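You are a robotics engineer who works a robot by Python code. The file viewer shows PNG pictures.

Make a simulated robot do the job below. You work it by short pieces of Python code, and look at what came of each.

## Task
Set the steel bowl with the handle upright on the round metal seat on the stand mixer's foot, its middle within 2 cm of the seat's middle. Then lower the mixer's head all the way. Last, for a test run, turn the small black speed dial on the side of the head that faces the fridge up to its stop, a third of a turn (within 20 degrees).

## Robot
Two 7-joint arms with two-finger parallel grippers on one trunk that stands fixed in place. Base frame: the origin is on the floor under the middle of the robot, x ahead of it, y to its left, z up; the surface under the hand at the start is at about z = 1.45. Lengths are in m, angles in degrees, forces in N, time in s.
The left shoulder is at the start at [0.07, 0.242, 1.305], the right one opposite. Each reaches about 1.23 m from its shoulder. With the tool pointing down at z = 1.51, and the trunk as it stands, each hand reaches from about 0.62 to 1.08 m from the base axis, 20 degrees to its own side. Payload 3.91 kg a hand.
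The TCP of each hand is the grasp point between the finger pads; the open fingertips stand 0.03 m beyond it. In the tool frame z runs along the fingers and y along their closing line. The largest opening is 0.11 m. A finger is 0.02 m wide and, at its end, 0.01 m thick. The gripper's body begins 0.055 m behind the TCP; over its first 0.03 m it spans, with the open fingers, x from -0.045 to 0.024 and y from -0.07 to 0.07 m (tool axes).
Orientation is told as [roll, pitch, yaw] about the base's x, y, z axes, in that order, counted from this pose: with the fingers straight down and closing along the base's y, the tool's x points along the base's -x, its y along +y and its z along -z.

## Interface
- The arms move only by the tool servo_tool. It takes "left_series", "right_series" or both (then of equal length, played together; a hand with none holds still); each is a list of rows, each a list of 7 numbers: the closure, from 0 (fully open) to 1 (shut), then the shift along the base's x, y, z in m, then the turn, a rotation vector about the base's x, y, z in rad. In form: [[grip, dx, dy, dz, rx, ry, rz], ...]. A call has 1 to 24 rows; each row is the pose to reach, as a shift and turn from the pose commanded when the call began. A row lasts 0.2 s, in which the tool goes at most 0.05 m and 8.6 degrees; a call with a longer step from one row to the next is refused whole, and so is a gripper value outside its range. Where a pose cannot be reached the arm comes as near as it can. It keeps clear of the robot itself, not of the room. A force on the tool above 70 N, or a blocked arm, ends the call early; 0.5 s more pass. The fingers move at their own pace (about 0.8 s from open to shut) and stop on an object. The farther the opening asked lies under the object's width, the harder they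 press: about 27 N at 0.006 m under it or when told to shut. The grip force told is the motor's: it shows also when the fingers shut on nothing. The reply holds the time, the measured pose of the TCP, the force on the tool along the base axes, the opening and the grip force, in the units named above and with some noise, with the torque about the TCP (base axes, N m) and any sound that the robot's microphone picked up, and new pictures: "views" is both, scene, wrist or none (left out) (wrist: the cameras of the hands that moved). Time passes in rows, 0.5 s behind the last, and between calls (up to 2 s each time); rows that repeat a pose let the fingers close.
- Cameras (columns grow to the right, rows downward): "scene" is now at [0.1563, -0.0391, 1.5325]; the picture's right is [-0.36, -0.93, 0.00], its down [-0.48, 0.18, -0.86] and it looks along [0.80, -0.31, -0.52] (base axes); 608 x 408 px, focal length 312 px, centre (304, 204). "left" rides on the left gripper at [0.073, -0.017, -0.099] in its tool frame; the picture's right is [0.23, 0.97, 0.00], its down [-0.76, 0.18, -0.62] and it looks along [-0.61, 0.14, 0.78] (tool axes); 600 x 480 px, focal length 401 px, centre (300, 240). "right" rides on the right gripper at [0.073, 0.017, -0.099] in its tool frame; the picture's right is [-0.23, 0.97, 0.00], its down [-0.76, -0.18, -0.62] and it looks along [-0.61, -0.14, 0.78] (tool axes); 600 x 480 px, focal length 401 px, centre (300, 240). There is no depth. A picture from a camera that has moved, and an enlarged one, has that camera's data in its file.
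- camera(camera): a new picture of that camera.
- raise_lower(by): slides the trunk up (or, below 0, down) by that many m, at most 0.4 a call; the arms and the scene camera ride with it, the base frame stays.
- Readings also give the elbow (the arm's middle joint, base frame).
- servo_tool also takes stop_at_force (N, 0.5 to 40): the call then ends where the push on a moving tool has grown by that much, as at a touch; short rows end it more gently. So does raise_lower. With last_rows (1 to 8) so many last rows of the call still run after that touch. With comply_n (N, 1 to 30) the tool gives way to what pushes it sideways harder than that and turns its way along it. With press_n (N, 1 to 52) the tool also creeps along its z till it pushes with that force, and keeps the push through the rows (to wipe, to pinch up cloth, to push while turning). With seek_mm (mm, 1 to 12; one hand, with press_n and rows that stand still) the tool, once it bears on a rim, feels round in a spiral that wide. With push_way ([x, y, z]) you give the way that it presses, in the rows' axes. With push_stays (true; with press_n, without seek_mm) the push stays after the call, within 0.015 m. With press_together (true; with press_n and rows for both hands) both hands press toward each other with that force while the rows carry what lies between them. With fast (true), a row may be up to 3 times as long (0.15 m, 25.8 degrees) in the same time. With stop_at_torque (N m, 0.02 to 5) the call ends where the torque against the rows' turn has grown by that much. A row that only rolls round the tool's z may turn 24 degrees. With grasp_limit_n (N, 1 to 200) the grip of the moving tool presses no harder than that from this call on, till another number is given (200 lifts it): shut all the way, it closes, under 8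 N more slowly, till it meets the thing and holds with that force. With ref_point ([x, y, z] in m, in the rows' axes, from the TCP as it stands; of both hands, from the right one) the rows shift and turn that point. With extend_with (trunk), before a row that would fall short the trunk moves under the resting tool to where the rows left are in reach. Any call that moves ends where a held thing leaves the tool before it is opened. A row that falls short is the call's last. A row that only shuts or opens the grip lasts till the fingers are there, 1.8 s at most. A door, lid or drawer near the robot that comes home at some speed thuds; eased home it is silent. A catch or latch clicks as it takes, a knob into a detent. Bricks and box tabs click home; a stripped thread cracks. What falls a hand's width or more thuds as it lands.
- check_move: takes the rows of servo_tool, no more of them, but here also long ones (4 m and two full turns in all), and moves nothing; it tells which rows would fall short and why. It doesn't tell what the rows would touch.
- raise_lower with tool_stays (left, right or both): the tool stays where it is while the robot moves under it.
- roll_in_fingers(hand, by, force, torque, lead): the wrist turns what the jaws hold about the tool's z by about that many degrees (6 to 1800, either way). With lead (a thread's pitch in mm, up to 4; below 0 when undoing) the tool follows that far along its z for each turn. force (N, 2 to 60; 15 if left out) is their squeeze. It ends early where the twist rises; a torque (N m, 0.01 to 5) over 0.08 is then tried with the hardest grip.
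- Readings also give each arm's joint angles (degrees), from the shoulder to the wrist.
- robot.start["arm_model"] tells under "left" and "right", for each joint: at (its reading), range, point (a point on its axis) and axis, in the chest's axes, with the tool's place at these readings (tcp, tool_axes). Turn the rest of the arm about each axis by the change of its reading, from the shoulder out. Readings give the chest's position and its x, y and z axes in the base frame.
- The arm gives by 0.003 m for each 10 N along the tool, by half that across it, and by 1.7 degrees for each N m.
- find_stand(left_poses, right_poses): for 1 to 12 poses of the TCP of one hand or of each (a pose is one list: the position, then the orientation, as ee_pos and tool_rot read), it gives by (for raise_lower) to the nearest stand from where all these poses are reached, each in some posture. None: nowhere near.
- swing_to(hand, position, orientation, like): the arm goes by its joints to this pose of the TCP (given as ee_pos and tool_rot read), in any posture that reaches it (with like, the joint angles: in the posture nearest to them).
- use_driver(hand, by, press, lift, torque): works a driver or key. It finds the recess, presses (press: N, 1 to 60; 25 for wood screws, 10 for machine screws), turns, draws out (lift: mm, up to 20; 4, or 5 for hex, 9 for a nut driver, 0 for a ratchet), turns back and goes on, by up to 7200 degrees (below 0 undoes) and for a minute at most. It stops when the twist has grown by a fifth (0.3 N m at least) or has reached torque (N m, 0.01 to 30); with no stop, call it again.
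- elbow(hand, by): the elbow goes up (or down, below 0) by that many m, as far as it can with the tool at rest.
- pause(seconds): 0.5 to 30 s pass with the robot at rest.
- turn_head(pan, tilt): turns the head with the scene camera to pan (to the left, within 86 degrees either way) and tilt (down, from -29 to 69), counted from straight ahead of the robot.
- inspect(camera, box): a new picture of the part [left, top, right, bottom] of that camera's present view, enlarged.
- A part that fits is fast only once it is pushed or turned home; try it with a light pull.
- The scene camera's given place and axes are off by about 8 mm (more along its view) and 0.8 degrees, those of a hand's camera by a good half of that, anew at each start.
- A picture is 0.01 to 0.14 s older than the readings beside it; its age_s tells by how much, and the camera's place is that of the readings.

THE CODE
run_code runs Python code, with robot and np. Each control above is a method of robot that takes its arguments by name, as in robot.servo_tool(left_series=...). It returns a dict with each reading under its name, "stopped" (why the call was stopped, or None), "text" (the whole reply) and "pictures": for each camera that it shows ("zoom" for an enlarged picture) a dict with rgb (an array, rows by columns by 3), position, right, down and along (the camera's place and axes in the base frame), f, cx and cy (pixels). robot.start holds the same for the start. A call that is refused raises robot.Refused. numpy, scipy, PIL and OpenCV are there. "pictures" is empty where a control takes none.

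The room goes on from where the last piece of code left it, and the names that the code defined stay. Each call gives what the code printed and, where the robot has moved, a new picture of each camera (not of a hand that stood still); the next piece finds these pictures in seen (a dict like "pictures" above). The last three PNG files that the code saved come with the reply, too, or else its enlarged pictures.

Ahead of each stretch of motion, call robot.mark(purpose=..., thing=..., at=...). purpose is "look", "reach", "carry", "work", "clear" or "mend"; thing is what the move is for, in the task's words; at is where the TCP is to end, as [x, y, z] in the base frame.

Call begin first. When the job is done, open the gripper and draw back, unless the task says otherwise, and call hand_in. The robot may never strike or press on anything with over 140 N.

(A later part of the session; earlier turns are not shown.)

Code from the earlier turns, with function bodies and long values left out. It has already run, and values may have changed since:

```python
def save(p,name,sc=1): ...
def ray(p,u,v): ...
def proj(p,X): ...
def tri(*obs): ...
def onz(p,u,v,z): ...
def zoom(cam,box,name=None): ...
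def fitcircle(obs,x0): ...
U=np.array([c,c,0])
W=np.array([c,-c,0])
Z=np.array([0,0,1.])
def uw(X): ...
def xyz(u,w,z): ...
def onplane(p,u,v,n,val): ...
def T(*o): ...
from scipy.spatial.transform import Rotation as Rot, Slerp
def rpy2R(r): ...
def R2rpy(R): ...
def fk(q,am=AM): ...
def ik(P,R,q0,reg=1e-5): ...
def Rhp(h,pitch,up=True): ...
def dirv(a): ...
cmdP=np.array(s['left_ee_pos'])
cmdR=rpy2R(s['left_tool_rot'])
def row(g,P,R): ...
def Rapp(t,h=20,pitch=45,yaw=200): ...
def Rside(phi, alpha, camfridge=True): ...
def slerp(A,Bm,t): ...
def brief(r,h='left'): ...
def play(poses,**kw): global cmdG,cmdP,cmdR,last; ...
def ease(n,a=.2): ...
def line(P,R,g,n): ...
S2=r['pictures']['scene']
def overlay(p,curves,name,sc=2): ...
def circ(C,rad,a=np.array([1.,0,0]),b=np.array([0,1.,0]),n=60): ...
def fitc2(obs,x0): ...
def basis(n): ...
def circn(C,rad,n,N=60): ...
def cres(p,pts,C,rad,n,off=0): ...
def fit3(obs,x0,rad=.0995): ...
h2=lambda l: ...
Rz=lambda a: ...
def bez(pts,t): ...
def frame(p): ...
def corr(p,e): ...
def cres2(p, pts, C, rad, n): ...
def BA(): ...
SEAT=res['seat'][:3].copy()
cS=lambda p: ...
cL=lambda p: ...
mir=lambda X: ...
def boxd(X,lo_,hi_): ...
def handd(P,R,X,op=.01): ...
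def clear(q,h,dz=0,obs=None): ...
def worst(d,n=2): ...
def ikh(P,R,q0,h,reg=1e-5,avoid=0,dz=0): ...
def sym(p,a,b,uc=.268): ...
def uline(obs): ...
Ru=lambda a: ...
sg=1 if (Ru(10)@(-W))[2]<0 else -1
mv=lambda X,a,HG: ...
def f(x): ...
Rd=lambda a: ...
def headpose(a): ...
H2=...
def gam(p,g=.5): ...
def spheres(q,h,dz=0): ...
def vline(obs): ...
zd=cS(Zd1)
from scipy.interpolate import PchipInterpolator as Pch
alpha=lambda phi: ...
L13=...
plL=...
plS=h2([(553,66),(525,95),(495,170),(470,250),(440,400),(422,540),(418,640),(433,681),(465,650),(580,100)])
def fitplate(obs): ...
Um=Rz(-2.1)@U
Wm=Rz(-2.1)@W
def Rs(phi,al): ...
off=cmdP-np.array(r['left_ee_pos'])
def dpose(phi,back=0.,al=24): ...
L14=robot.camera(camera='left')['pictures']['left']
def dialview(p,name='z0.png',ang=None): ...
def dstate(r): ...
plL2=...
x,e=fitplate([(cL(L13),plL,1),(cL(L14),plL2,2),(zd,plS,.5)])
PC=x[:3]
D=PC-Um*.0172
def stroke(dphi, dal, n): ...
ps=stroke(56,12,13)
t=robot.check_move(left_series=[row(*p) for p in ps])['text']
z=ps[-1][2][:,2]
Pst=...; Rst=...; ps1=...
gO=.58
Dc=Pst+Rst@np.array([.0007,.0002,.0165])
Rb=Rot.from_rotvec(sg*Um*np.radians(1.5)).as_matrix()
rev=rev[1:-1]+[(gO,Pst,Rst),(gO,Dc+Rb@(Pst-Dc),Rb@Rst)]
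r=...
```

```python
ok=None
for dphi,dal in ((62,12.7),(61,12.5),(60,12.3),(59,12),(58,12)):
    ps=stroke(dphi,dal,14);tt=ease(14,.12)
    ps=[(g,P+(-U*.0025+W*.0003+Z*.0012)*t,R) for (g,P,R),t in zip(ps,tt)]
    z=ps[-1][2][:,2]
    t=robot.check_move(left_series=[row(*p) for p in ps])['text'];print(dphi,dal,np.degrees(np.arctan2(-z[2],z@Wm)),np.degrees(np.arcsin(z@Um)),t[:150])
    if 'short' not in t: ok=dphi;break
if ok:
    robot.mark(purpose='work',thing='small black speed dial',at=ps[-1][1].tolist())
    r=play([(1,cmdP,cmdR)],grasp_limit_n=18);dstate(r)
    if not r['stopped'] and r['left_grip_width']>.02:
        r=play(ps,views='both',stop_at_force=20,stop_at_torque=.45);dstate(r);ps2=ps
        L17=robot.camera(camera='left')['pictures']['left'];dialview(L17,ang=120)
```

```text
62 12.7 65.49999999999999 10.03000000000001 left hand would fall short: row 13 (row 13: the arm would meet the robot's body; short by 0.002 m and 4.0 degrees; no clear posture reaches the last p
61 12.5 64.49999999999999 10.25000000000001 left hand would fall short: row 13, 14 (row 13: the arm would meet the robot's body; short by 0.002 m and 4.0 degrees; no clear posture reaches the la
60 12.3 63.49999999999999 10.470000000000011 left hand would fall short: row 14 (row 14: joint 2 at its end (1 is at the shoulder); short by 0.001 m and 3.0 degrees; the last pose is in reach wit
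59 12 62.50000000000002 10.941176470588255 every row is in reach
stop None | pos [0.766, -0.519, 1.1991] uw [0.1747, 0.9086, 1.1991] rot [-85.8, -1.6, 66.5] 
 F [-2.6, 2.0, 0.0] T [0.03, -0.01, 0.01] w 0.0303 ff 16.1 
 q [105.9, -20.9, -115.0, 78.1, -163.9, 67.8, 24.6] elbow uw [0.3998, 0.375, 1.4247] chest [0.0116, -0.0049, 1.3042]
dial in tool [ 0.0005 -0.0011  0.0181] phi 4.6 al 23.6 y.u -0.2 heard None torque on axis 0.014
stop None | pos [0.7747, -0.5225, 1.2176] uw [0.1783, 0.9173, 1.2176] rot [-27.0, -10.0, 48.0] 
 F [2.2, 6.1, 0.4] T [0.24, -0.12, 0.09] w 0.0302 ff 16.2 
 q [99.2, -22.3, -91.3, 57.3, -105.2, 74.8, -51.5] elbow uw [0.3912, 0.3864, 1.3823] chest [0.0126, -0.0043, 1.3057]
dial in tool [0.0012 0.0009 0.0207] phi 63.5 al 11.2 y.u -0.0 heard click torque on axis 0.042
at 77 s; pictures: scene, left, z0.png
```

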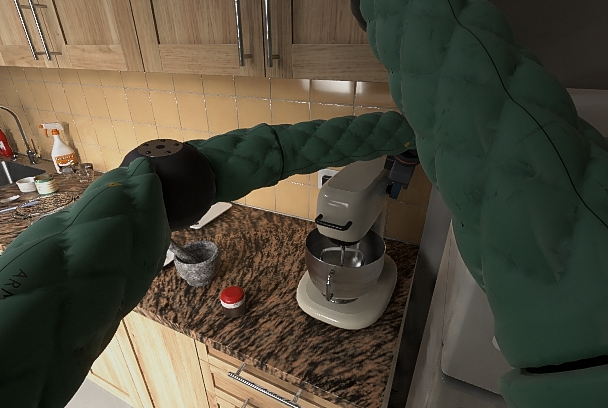

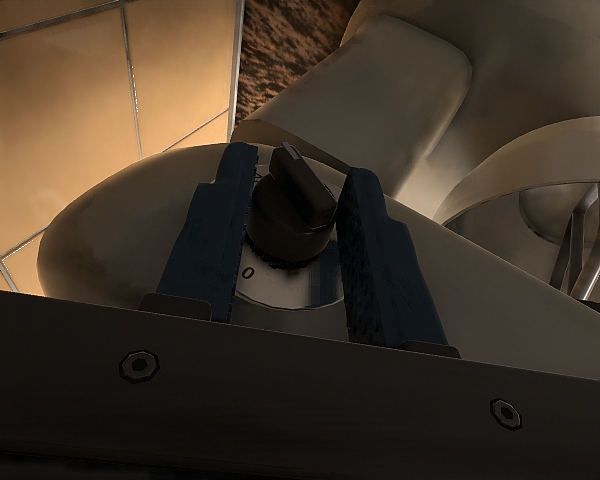

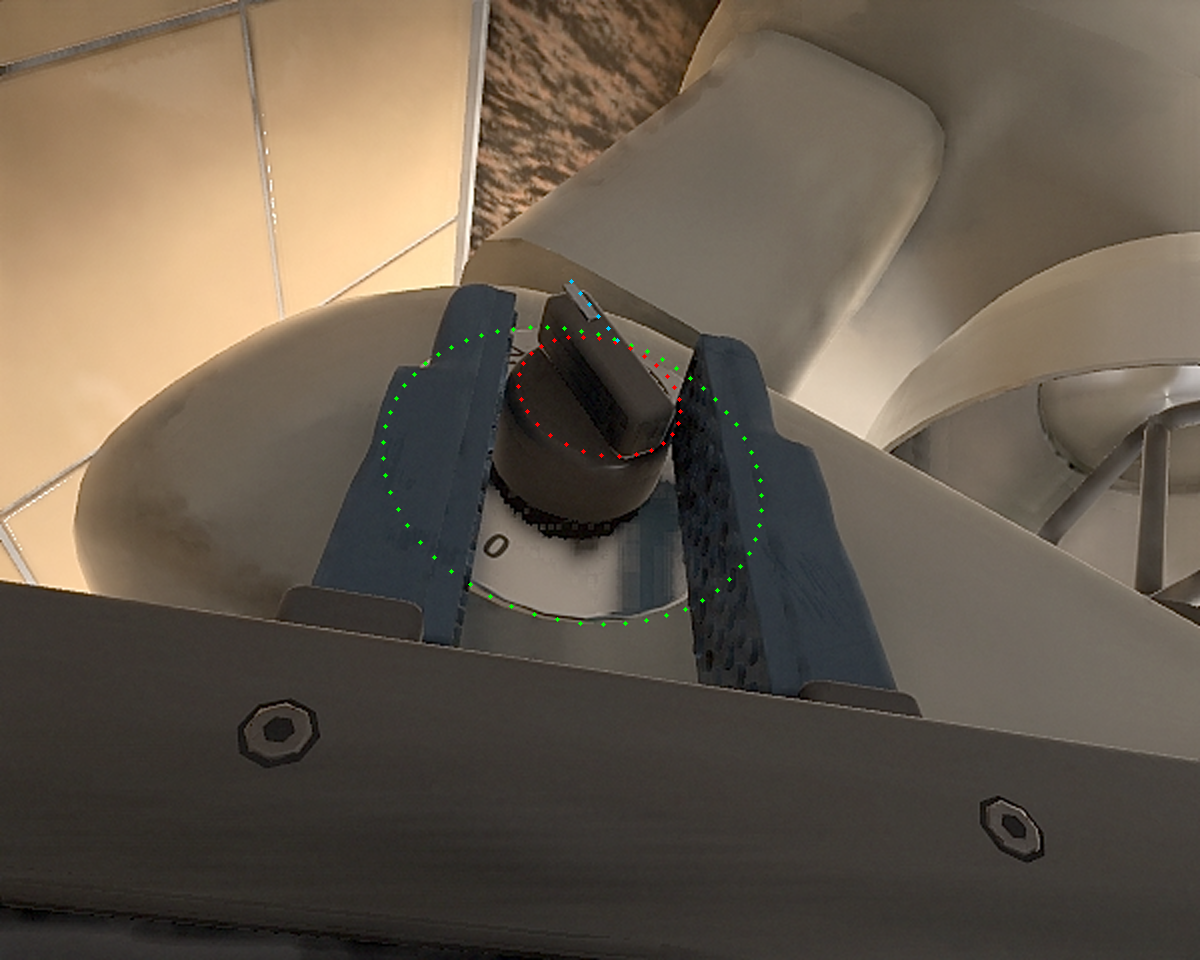

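```python
gO=.54
k1=uw(dpose(52,.018,14)[0]);k2=uw(dpose(42,.048,17)[0])
K=np.array([[0,*uw(cmdP),62.5,11],[.13,k1[0]-.002,k1[1],k1[2],52,14],[.28,k2[0]-.005,k2[1],k2[2],42,17],[.5,.168,.78,1.265,36,14],[.68,.172,.69,1.285,36,7],[.84,.22,.615,1.295,35,0],[1,.32,.57,1.30,35,-6]])
sp=Pch(K[:,0],K[:,1:]);ps=[]
for t in ease(20,.15):
    k=sp(min(t,1));ps.append((np.interp(t,[.5,1],[gO,0]),xyz(*k[:3]),Rs(k[3],k[4])))
q=np.array(r['left_joint angles']);mn=1
for g,P,R in ps:
    q,e,er=ikh(P,R,q,'left');print(uw(P),np.round(R.T@(D-P),3),worst(clear(q,'left'),3))
t=robot.check_move(left_series=[row(*p) for p in ps])['text'];print(t)
robot.mark(purpose='clear',thing='small black speed dial',at=ps[-1][1].tolist())
r=play([(gO,cmdP,cmdR)],views='wrist',grasp_limit_n=200);dstate(r);dialview(r['pictures']['left'],ang=120)
```

```text
[0.1765 0.92   1.216 ] [-0.001  0.003  0.018] [('head', 0.012, 25), ('cab', 0.033, 20), ('fridge', 0.037, 22)]
[0.1763 0.9169 1.2188] [-0.     0.003  0.022] [('head', 0.014, 23), ('cab', 0.036, 20), ('fridge', 0.036, 22)]
[0.1759 0.9109 1.2237] [0.001 0.002 0.029] [('head', 0.015, 23), ('fridge', 0.034, 22), ('cab', 0.043, 20)]
[0.1753 0.9027 1.2296] [0.003 0.002 0.039] [('head', 0.018, 23), ('fridge', 0.031, 22), ('cab', 0.055, 20)]
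[0.1742 0.8937 1.2358] [0.006 0.003 0.049] [('head', 0.021, 23), ('fridge', 0.028, 22), ('cab', 0.069, 20)]
[0.1729 0.8821 1.2419] [0.009 0.002 0.061] [('head', 0.023, 23), ('fridge', 0.026, 22), ('cab', 0.084, 20)]
[0.1716 0.8648 1.2478] [ 0.012 -0.002  0.078] [('fridge', 0.025, 22), ('head', 0.025, 23), ('hh', 0.089, 23)]
[0.17   0.8392 1.2534] [ 0.015 -0.01   0.101] [('fridge', 0.024, 22), ('head', 0.026, 23), ('hh', 0.079, 23)]
[0.1686 0.8094 1.2591] [ 0.018 -0.021  0.129] [('fridge', 0.024, 22), ('head', 0.027, 23), ('hh', 0.075, 23)]
[0.168 0.78  1.265] [ 0.02  -0.032  0.156] [('fridge', 0.025, 22), ('head', 0.028, 23), ('hh', 0.077, 23)]
[0.1685 0.7511 1.2718] [ 0.021 -0.043  0.183] [('fridge', 0.029, 22), ('head', 0.039, 23), ('hh', 0.08, 23)]
[0.1698 0.7211 1.2788] [ 0.018 -0.055  0.212] [('fridge', 0.034, 22), ('head', 0.059, 23), ('hh', 0.087, 23)]
[0.1719 0.6917 1.2847] [ 0.012 -0.068  0.24 ] [('fridge', 0.041, 22), ('head', 0.084, 23), ('fh', 0.089, 22)]
[0.1812 0.6623 1.2891] [ 0.012 -0.08   0.266] [('fridge', 0.054, 22), ('fh', 0.088, 22), ('head', 0.107, 24)]
[0.2014 0.6336 1.2928] [ 0.02  -0.092  0.293] [('fridge', 0.08, 22), ('fh', 0.11, 22), ('head', 0.127, 24)]
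[0.2255 0.6105 1.2955] [ 0.03  -0.102  0.315] [('fridge', 0.11, 22), ('fh', 0.138, 22), ('head', 0.147, 24)]
[0.2572 0.5916 1.2977] [ 0.048 -0.112  0.335] [('fridge', 0.15, 22), ('head', 0.163, 24), ('hh', 0.164, 23)]
[0.2903 0.5784 1.2992] [ 0.068 -0.119  0.352] [('head', 0.175, 24), ('hh', 0.176, 23), ('fridge', 0.189, 22)]
[0.3123 0.5719 1.2998] [ 0.083 -0.123  0.361] [('head', 0.18, 24), ('hh', 0.182, 23), ('fridge', 0.214, 22)]
[0.32 0.57 1.3 ] [ 0.088 -0.124  0.365] [('head', 0.182, 24), ('hh', 0.185, 23), ('fridge', 0.223, 22)]
every row is in reach
stop None | pos [0.7745, -0.522, 1.2182] uw [0.1785, 0.9168, 1.2182] rot [-27.0, -10.0, 48.0] 
 F [-1.3, -0.3, -0.1] T [0.0, -0.03, 0.0] w 0.0501 ff 0.1 
 q [99.3, -21.9, -91.3, 57.9, -105.2, 74.9, -51.4] elbow uw [0.3927, 0.3857, 1.3837] chest [0.0138, -0.0077, 1.3047]
dial in tool [0.0015 0.0007 0.0214] phi 63.5 al 11.2 y.u -0.0 heard None torque on axis -0.034
at 82 s; pictures: scene, left, z0.png
```

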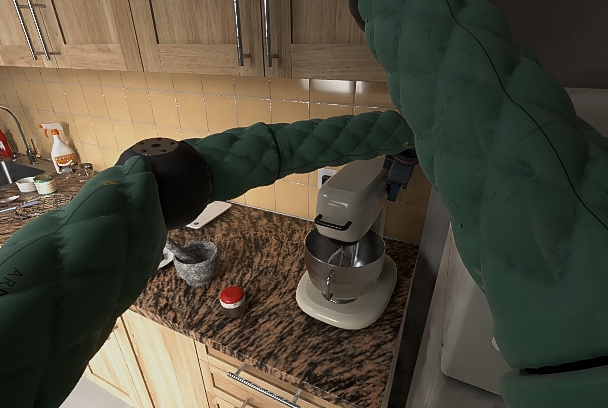

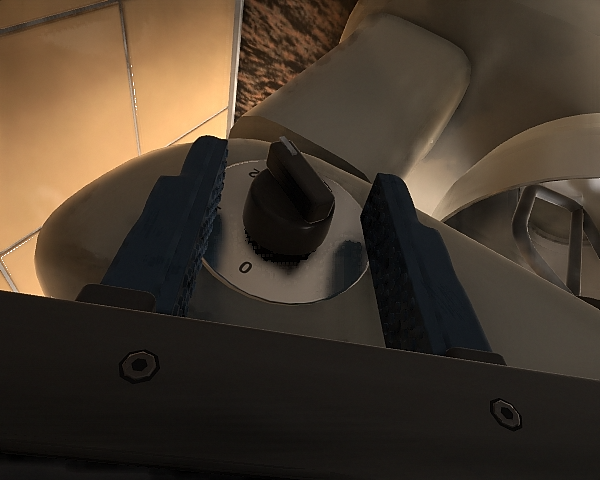

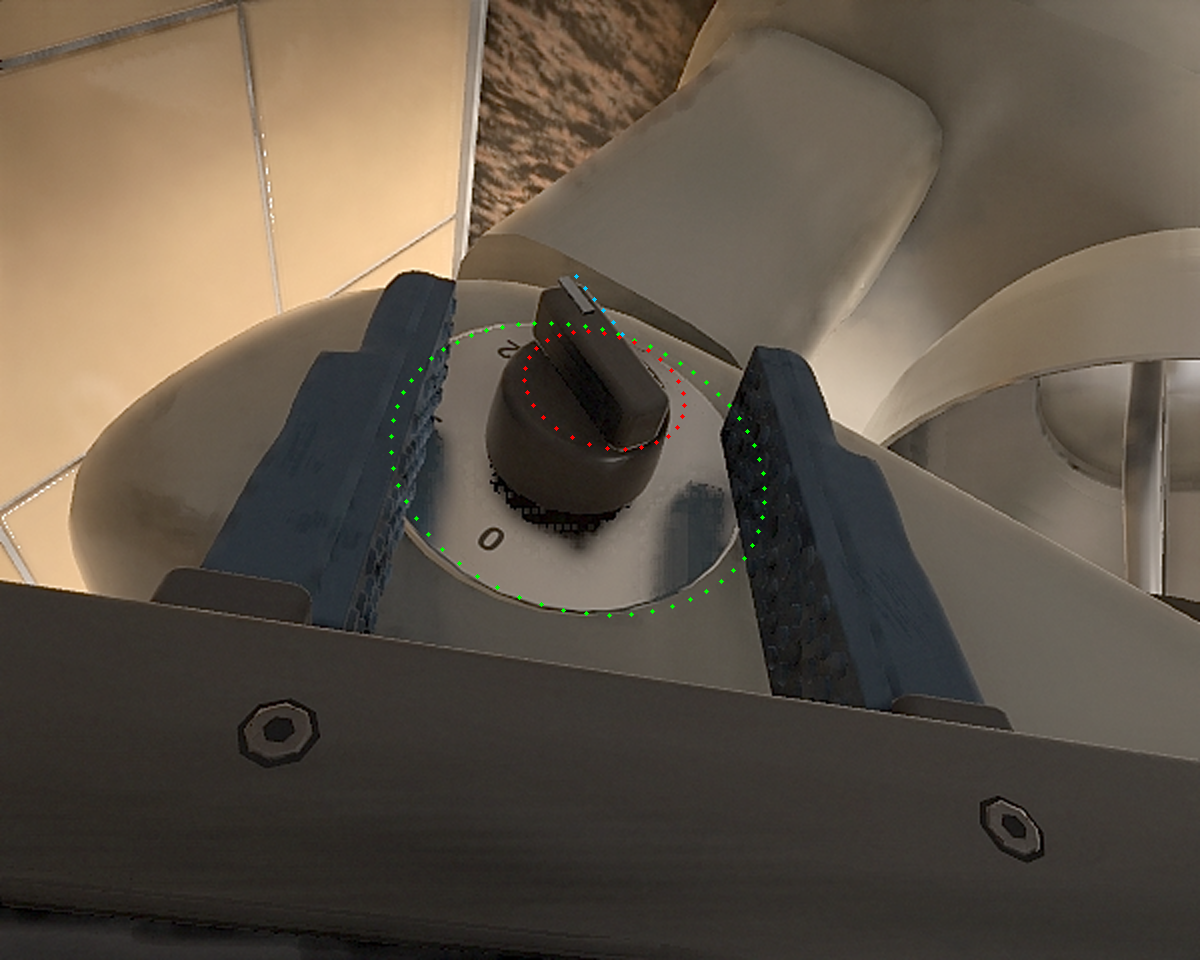

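```python
r=play(ps,views='both');print(r.get('heard'))
Zf=zoom('scene',[270,150,430,335]);overlay(cS(Zf),[circ(SEAT+Z*.146,.0986),circ(SEAT,.0546),[H2-U*.03,H2,H2+U*.03]],'z0.png')
Zf2=zoom('scene',[369,173,419,207]);q_=cS(Zf2);q_['rgb']=gam(Zf2)
overlay(q_,[[PC-Um*.0277+(Z*np.cos(np.radians(120))+Wm*np.sin(np.radians(120)))*k for k in np.linspace(.005,.015,4)]],'z1.png')
a=S2['rgb'];b=r['pictures']['scene']['rgb'];save(np.dstack([a[...,1],b[...,1],b[...,1]]),'z2.png',2)
```

```text
stop None | pos [0.6274, -0.1758, 1.2994] uw [0.3193, 0.5679, 1.2994] rot [-54.4, 3.5, 37.7] 
 F [0.3, -0.2, 0.3] T [-0.02, -0.01, 0.0] w 0.1092 ff 0.0 
 q [102.0, 26.7, -88.3, 124.7, -121.7, 53.5, -27.0] elbow uw [0.7118, 0.0743, 1.4115] chest [0.0131, -0.0025, 1.3036]
None
at 90 s; pictures: scene, left, z0.png, z1.png, z2.png
```

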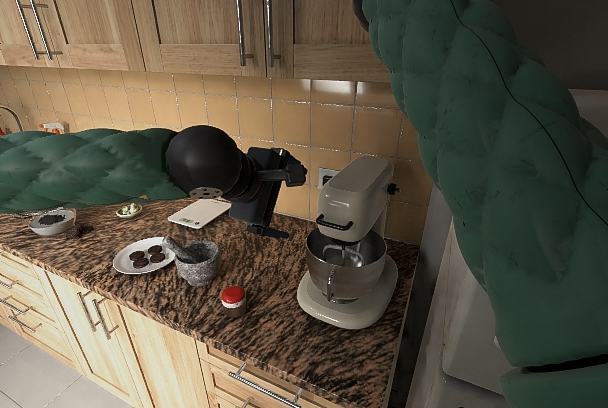

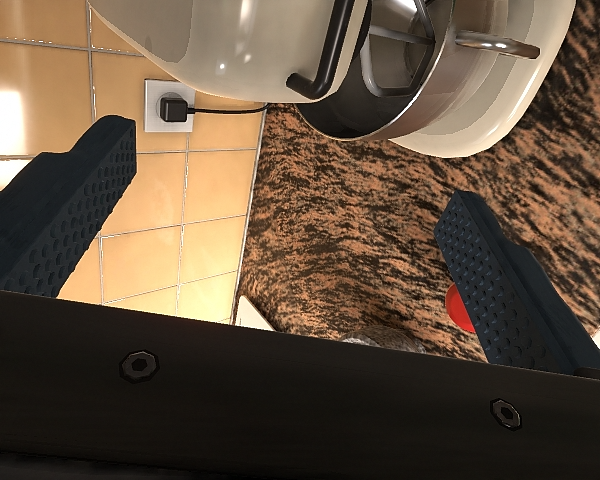

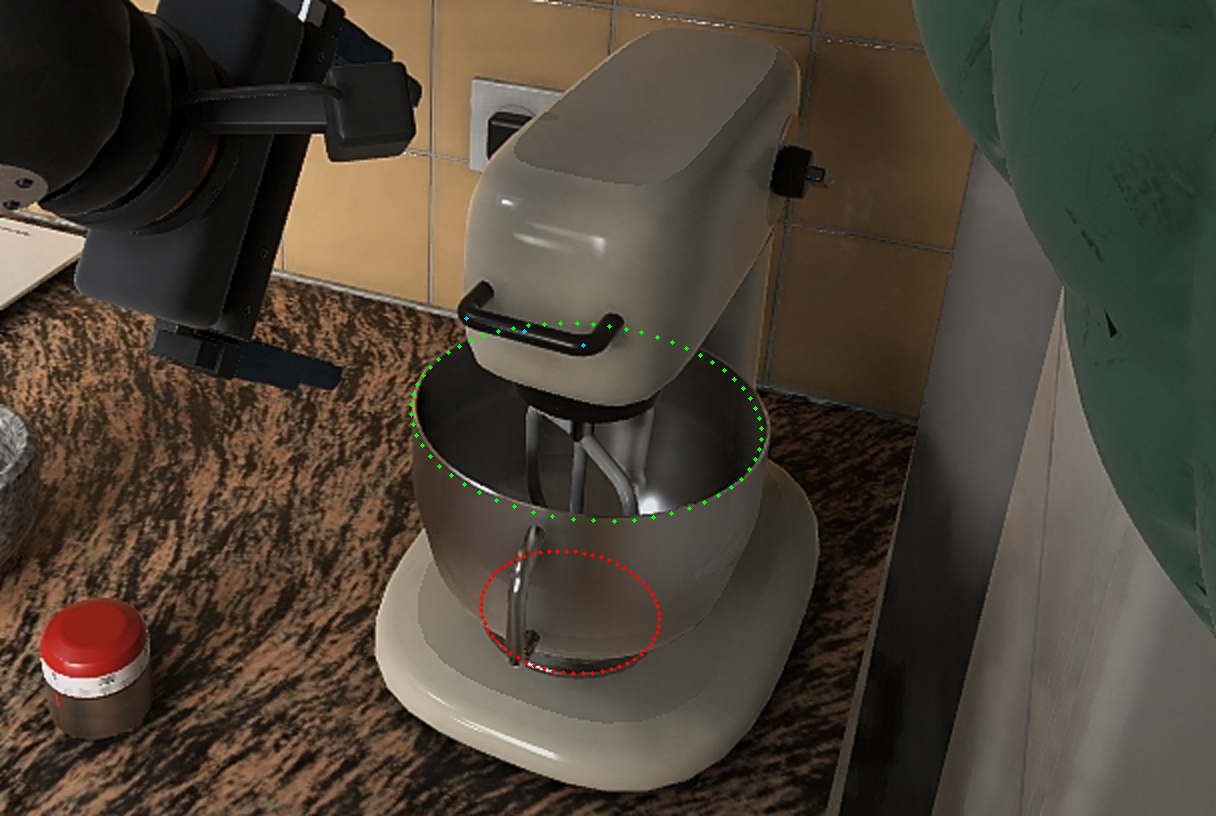

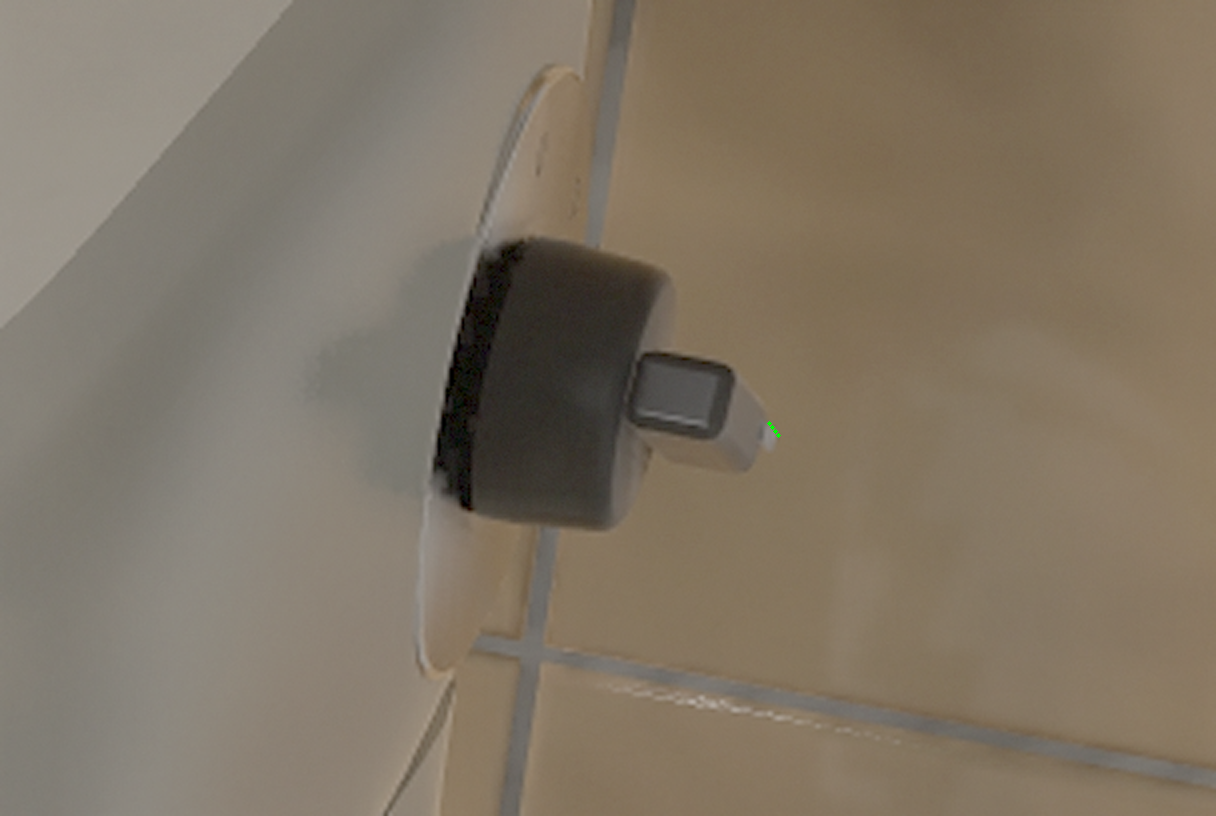

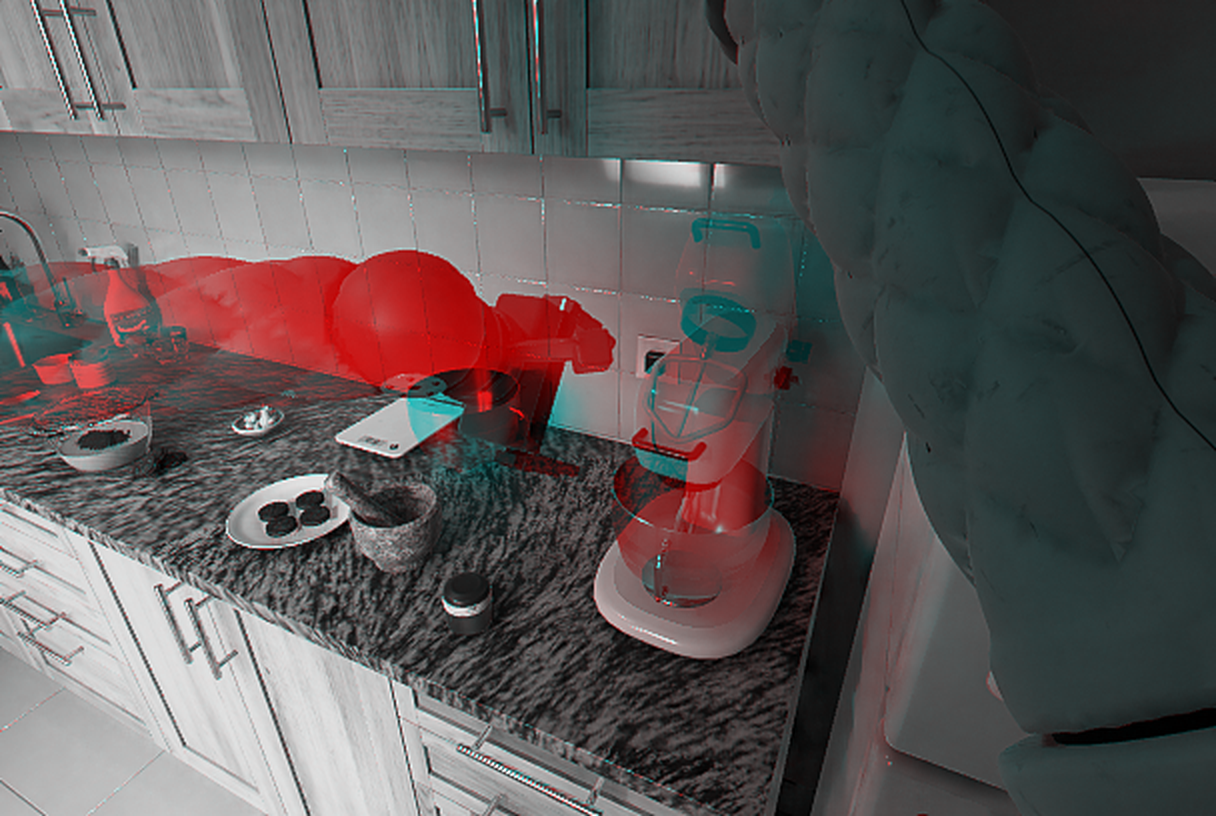

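Request:
hand_in()

```text
Handed in.
```

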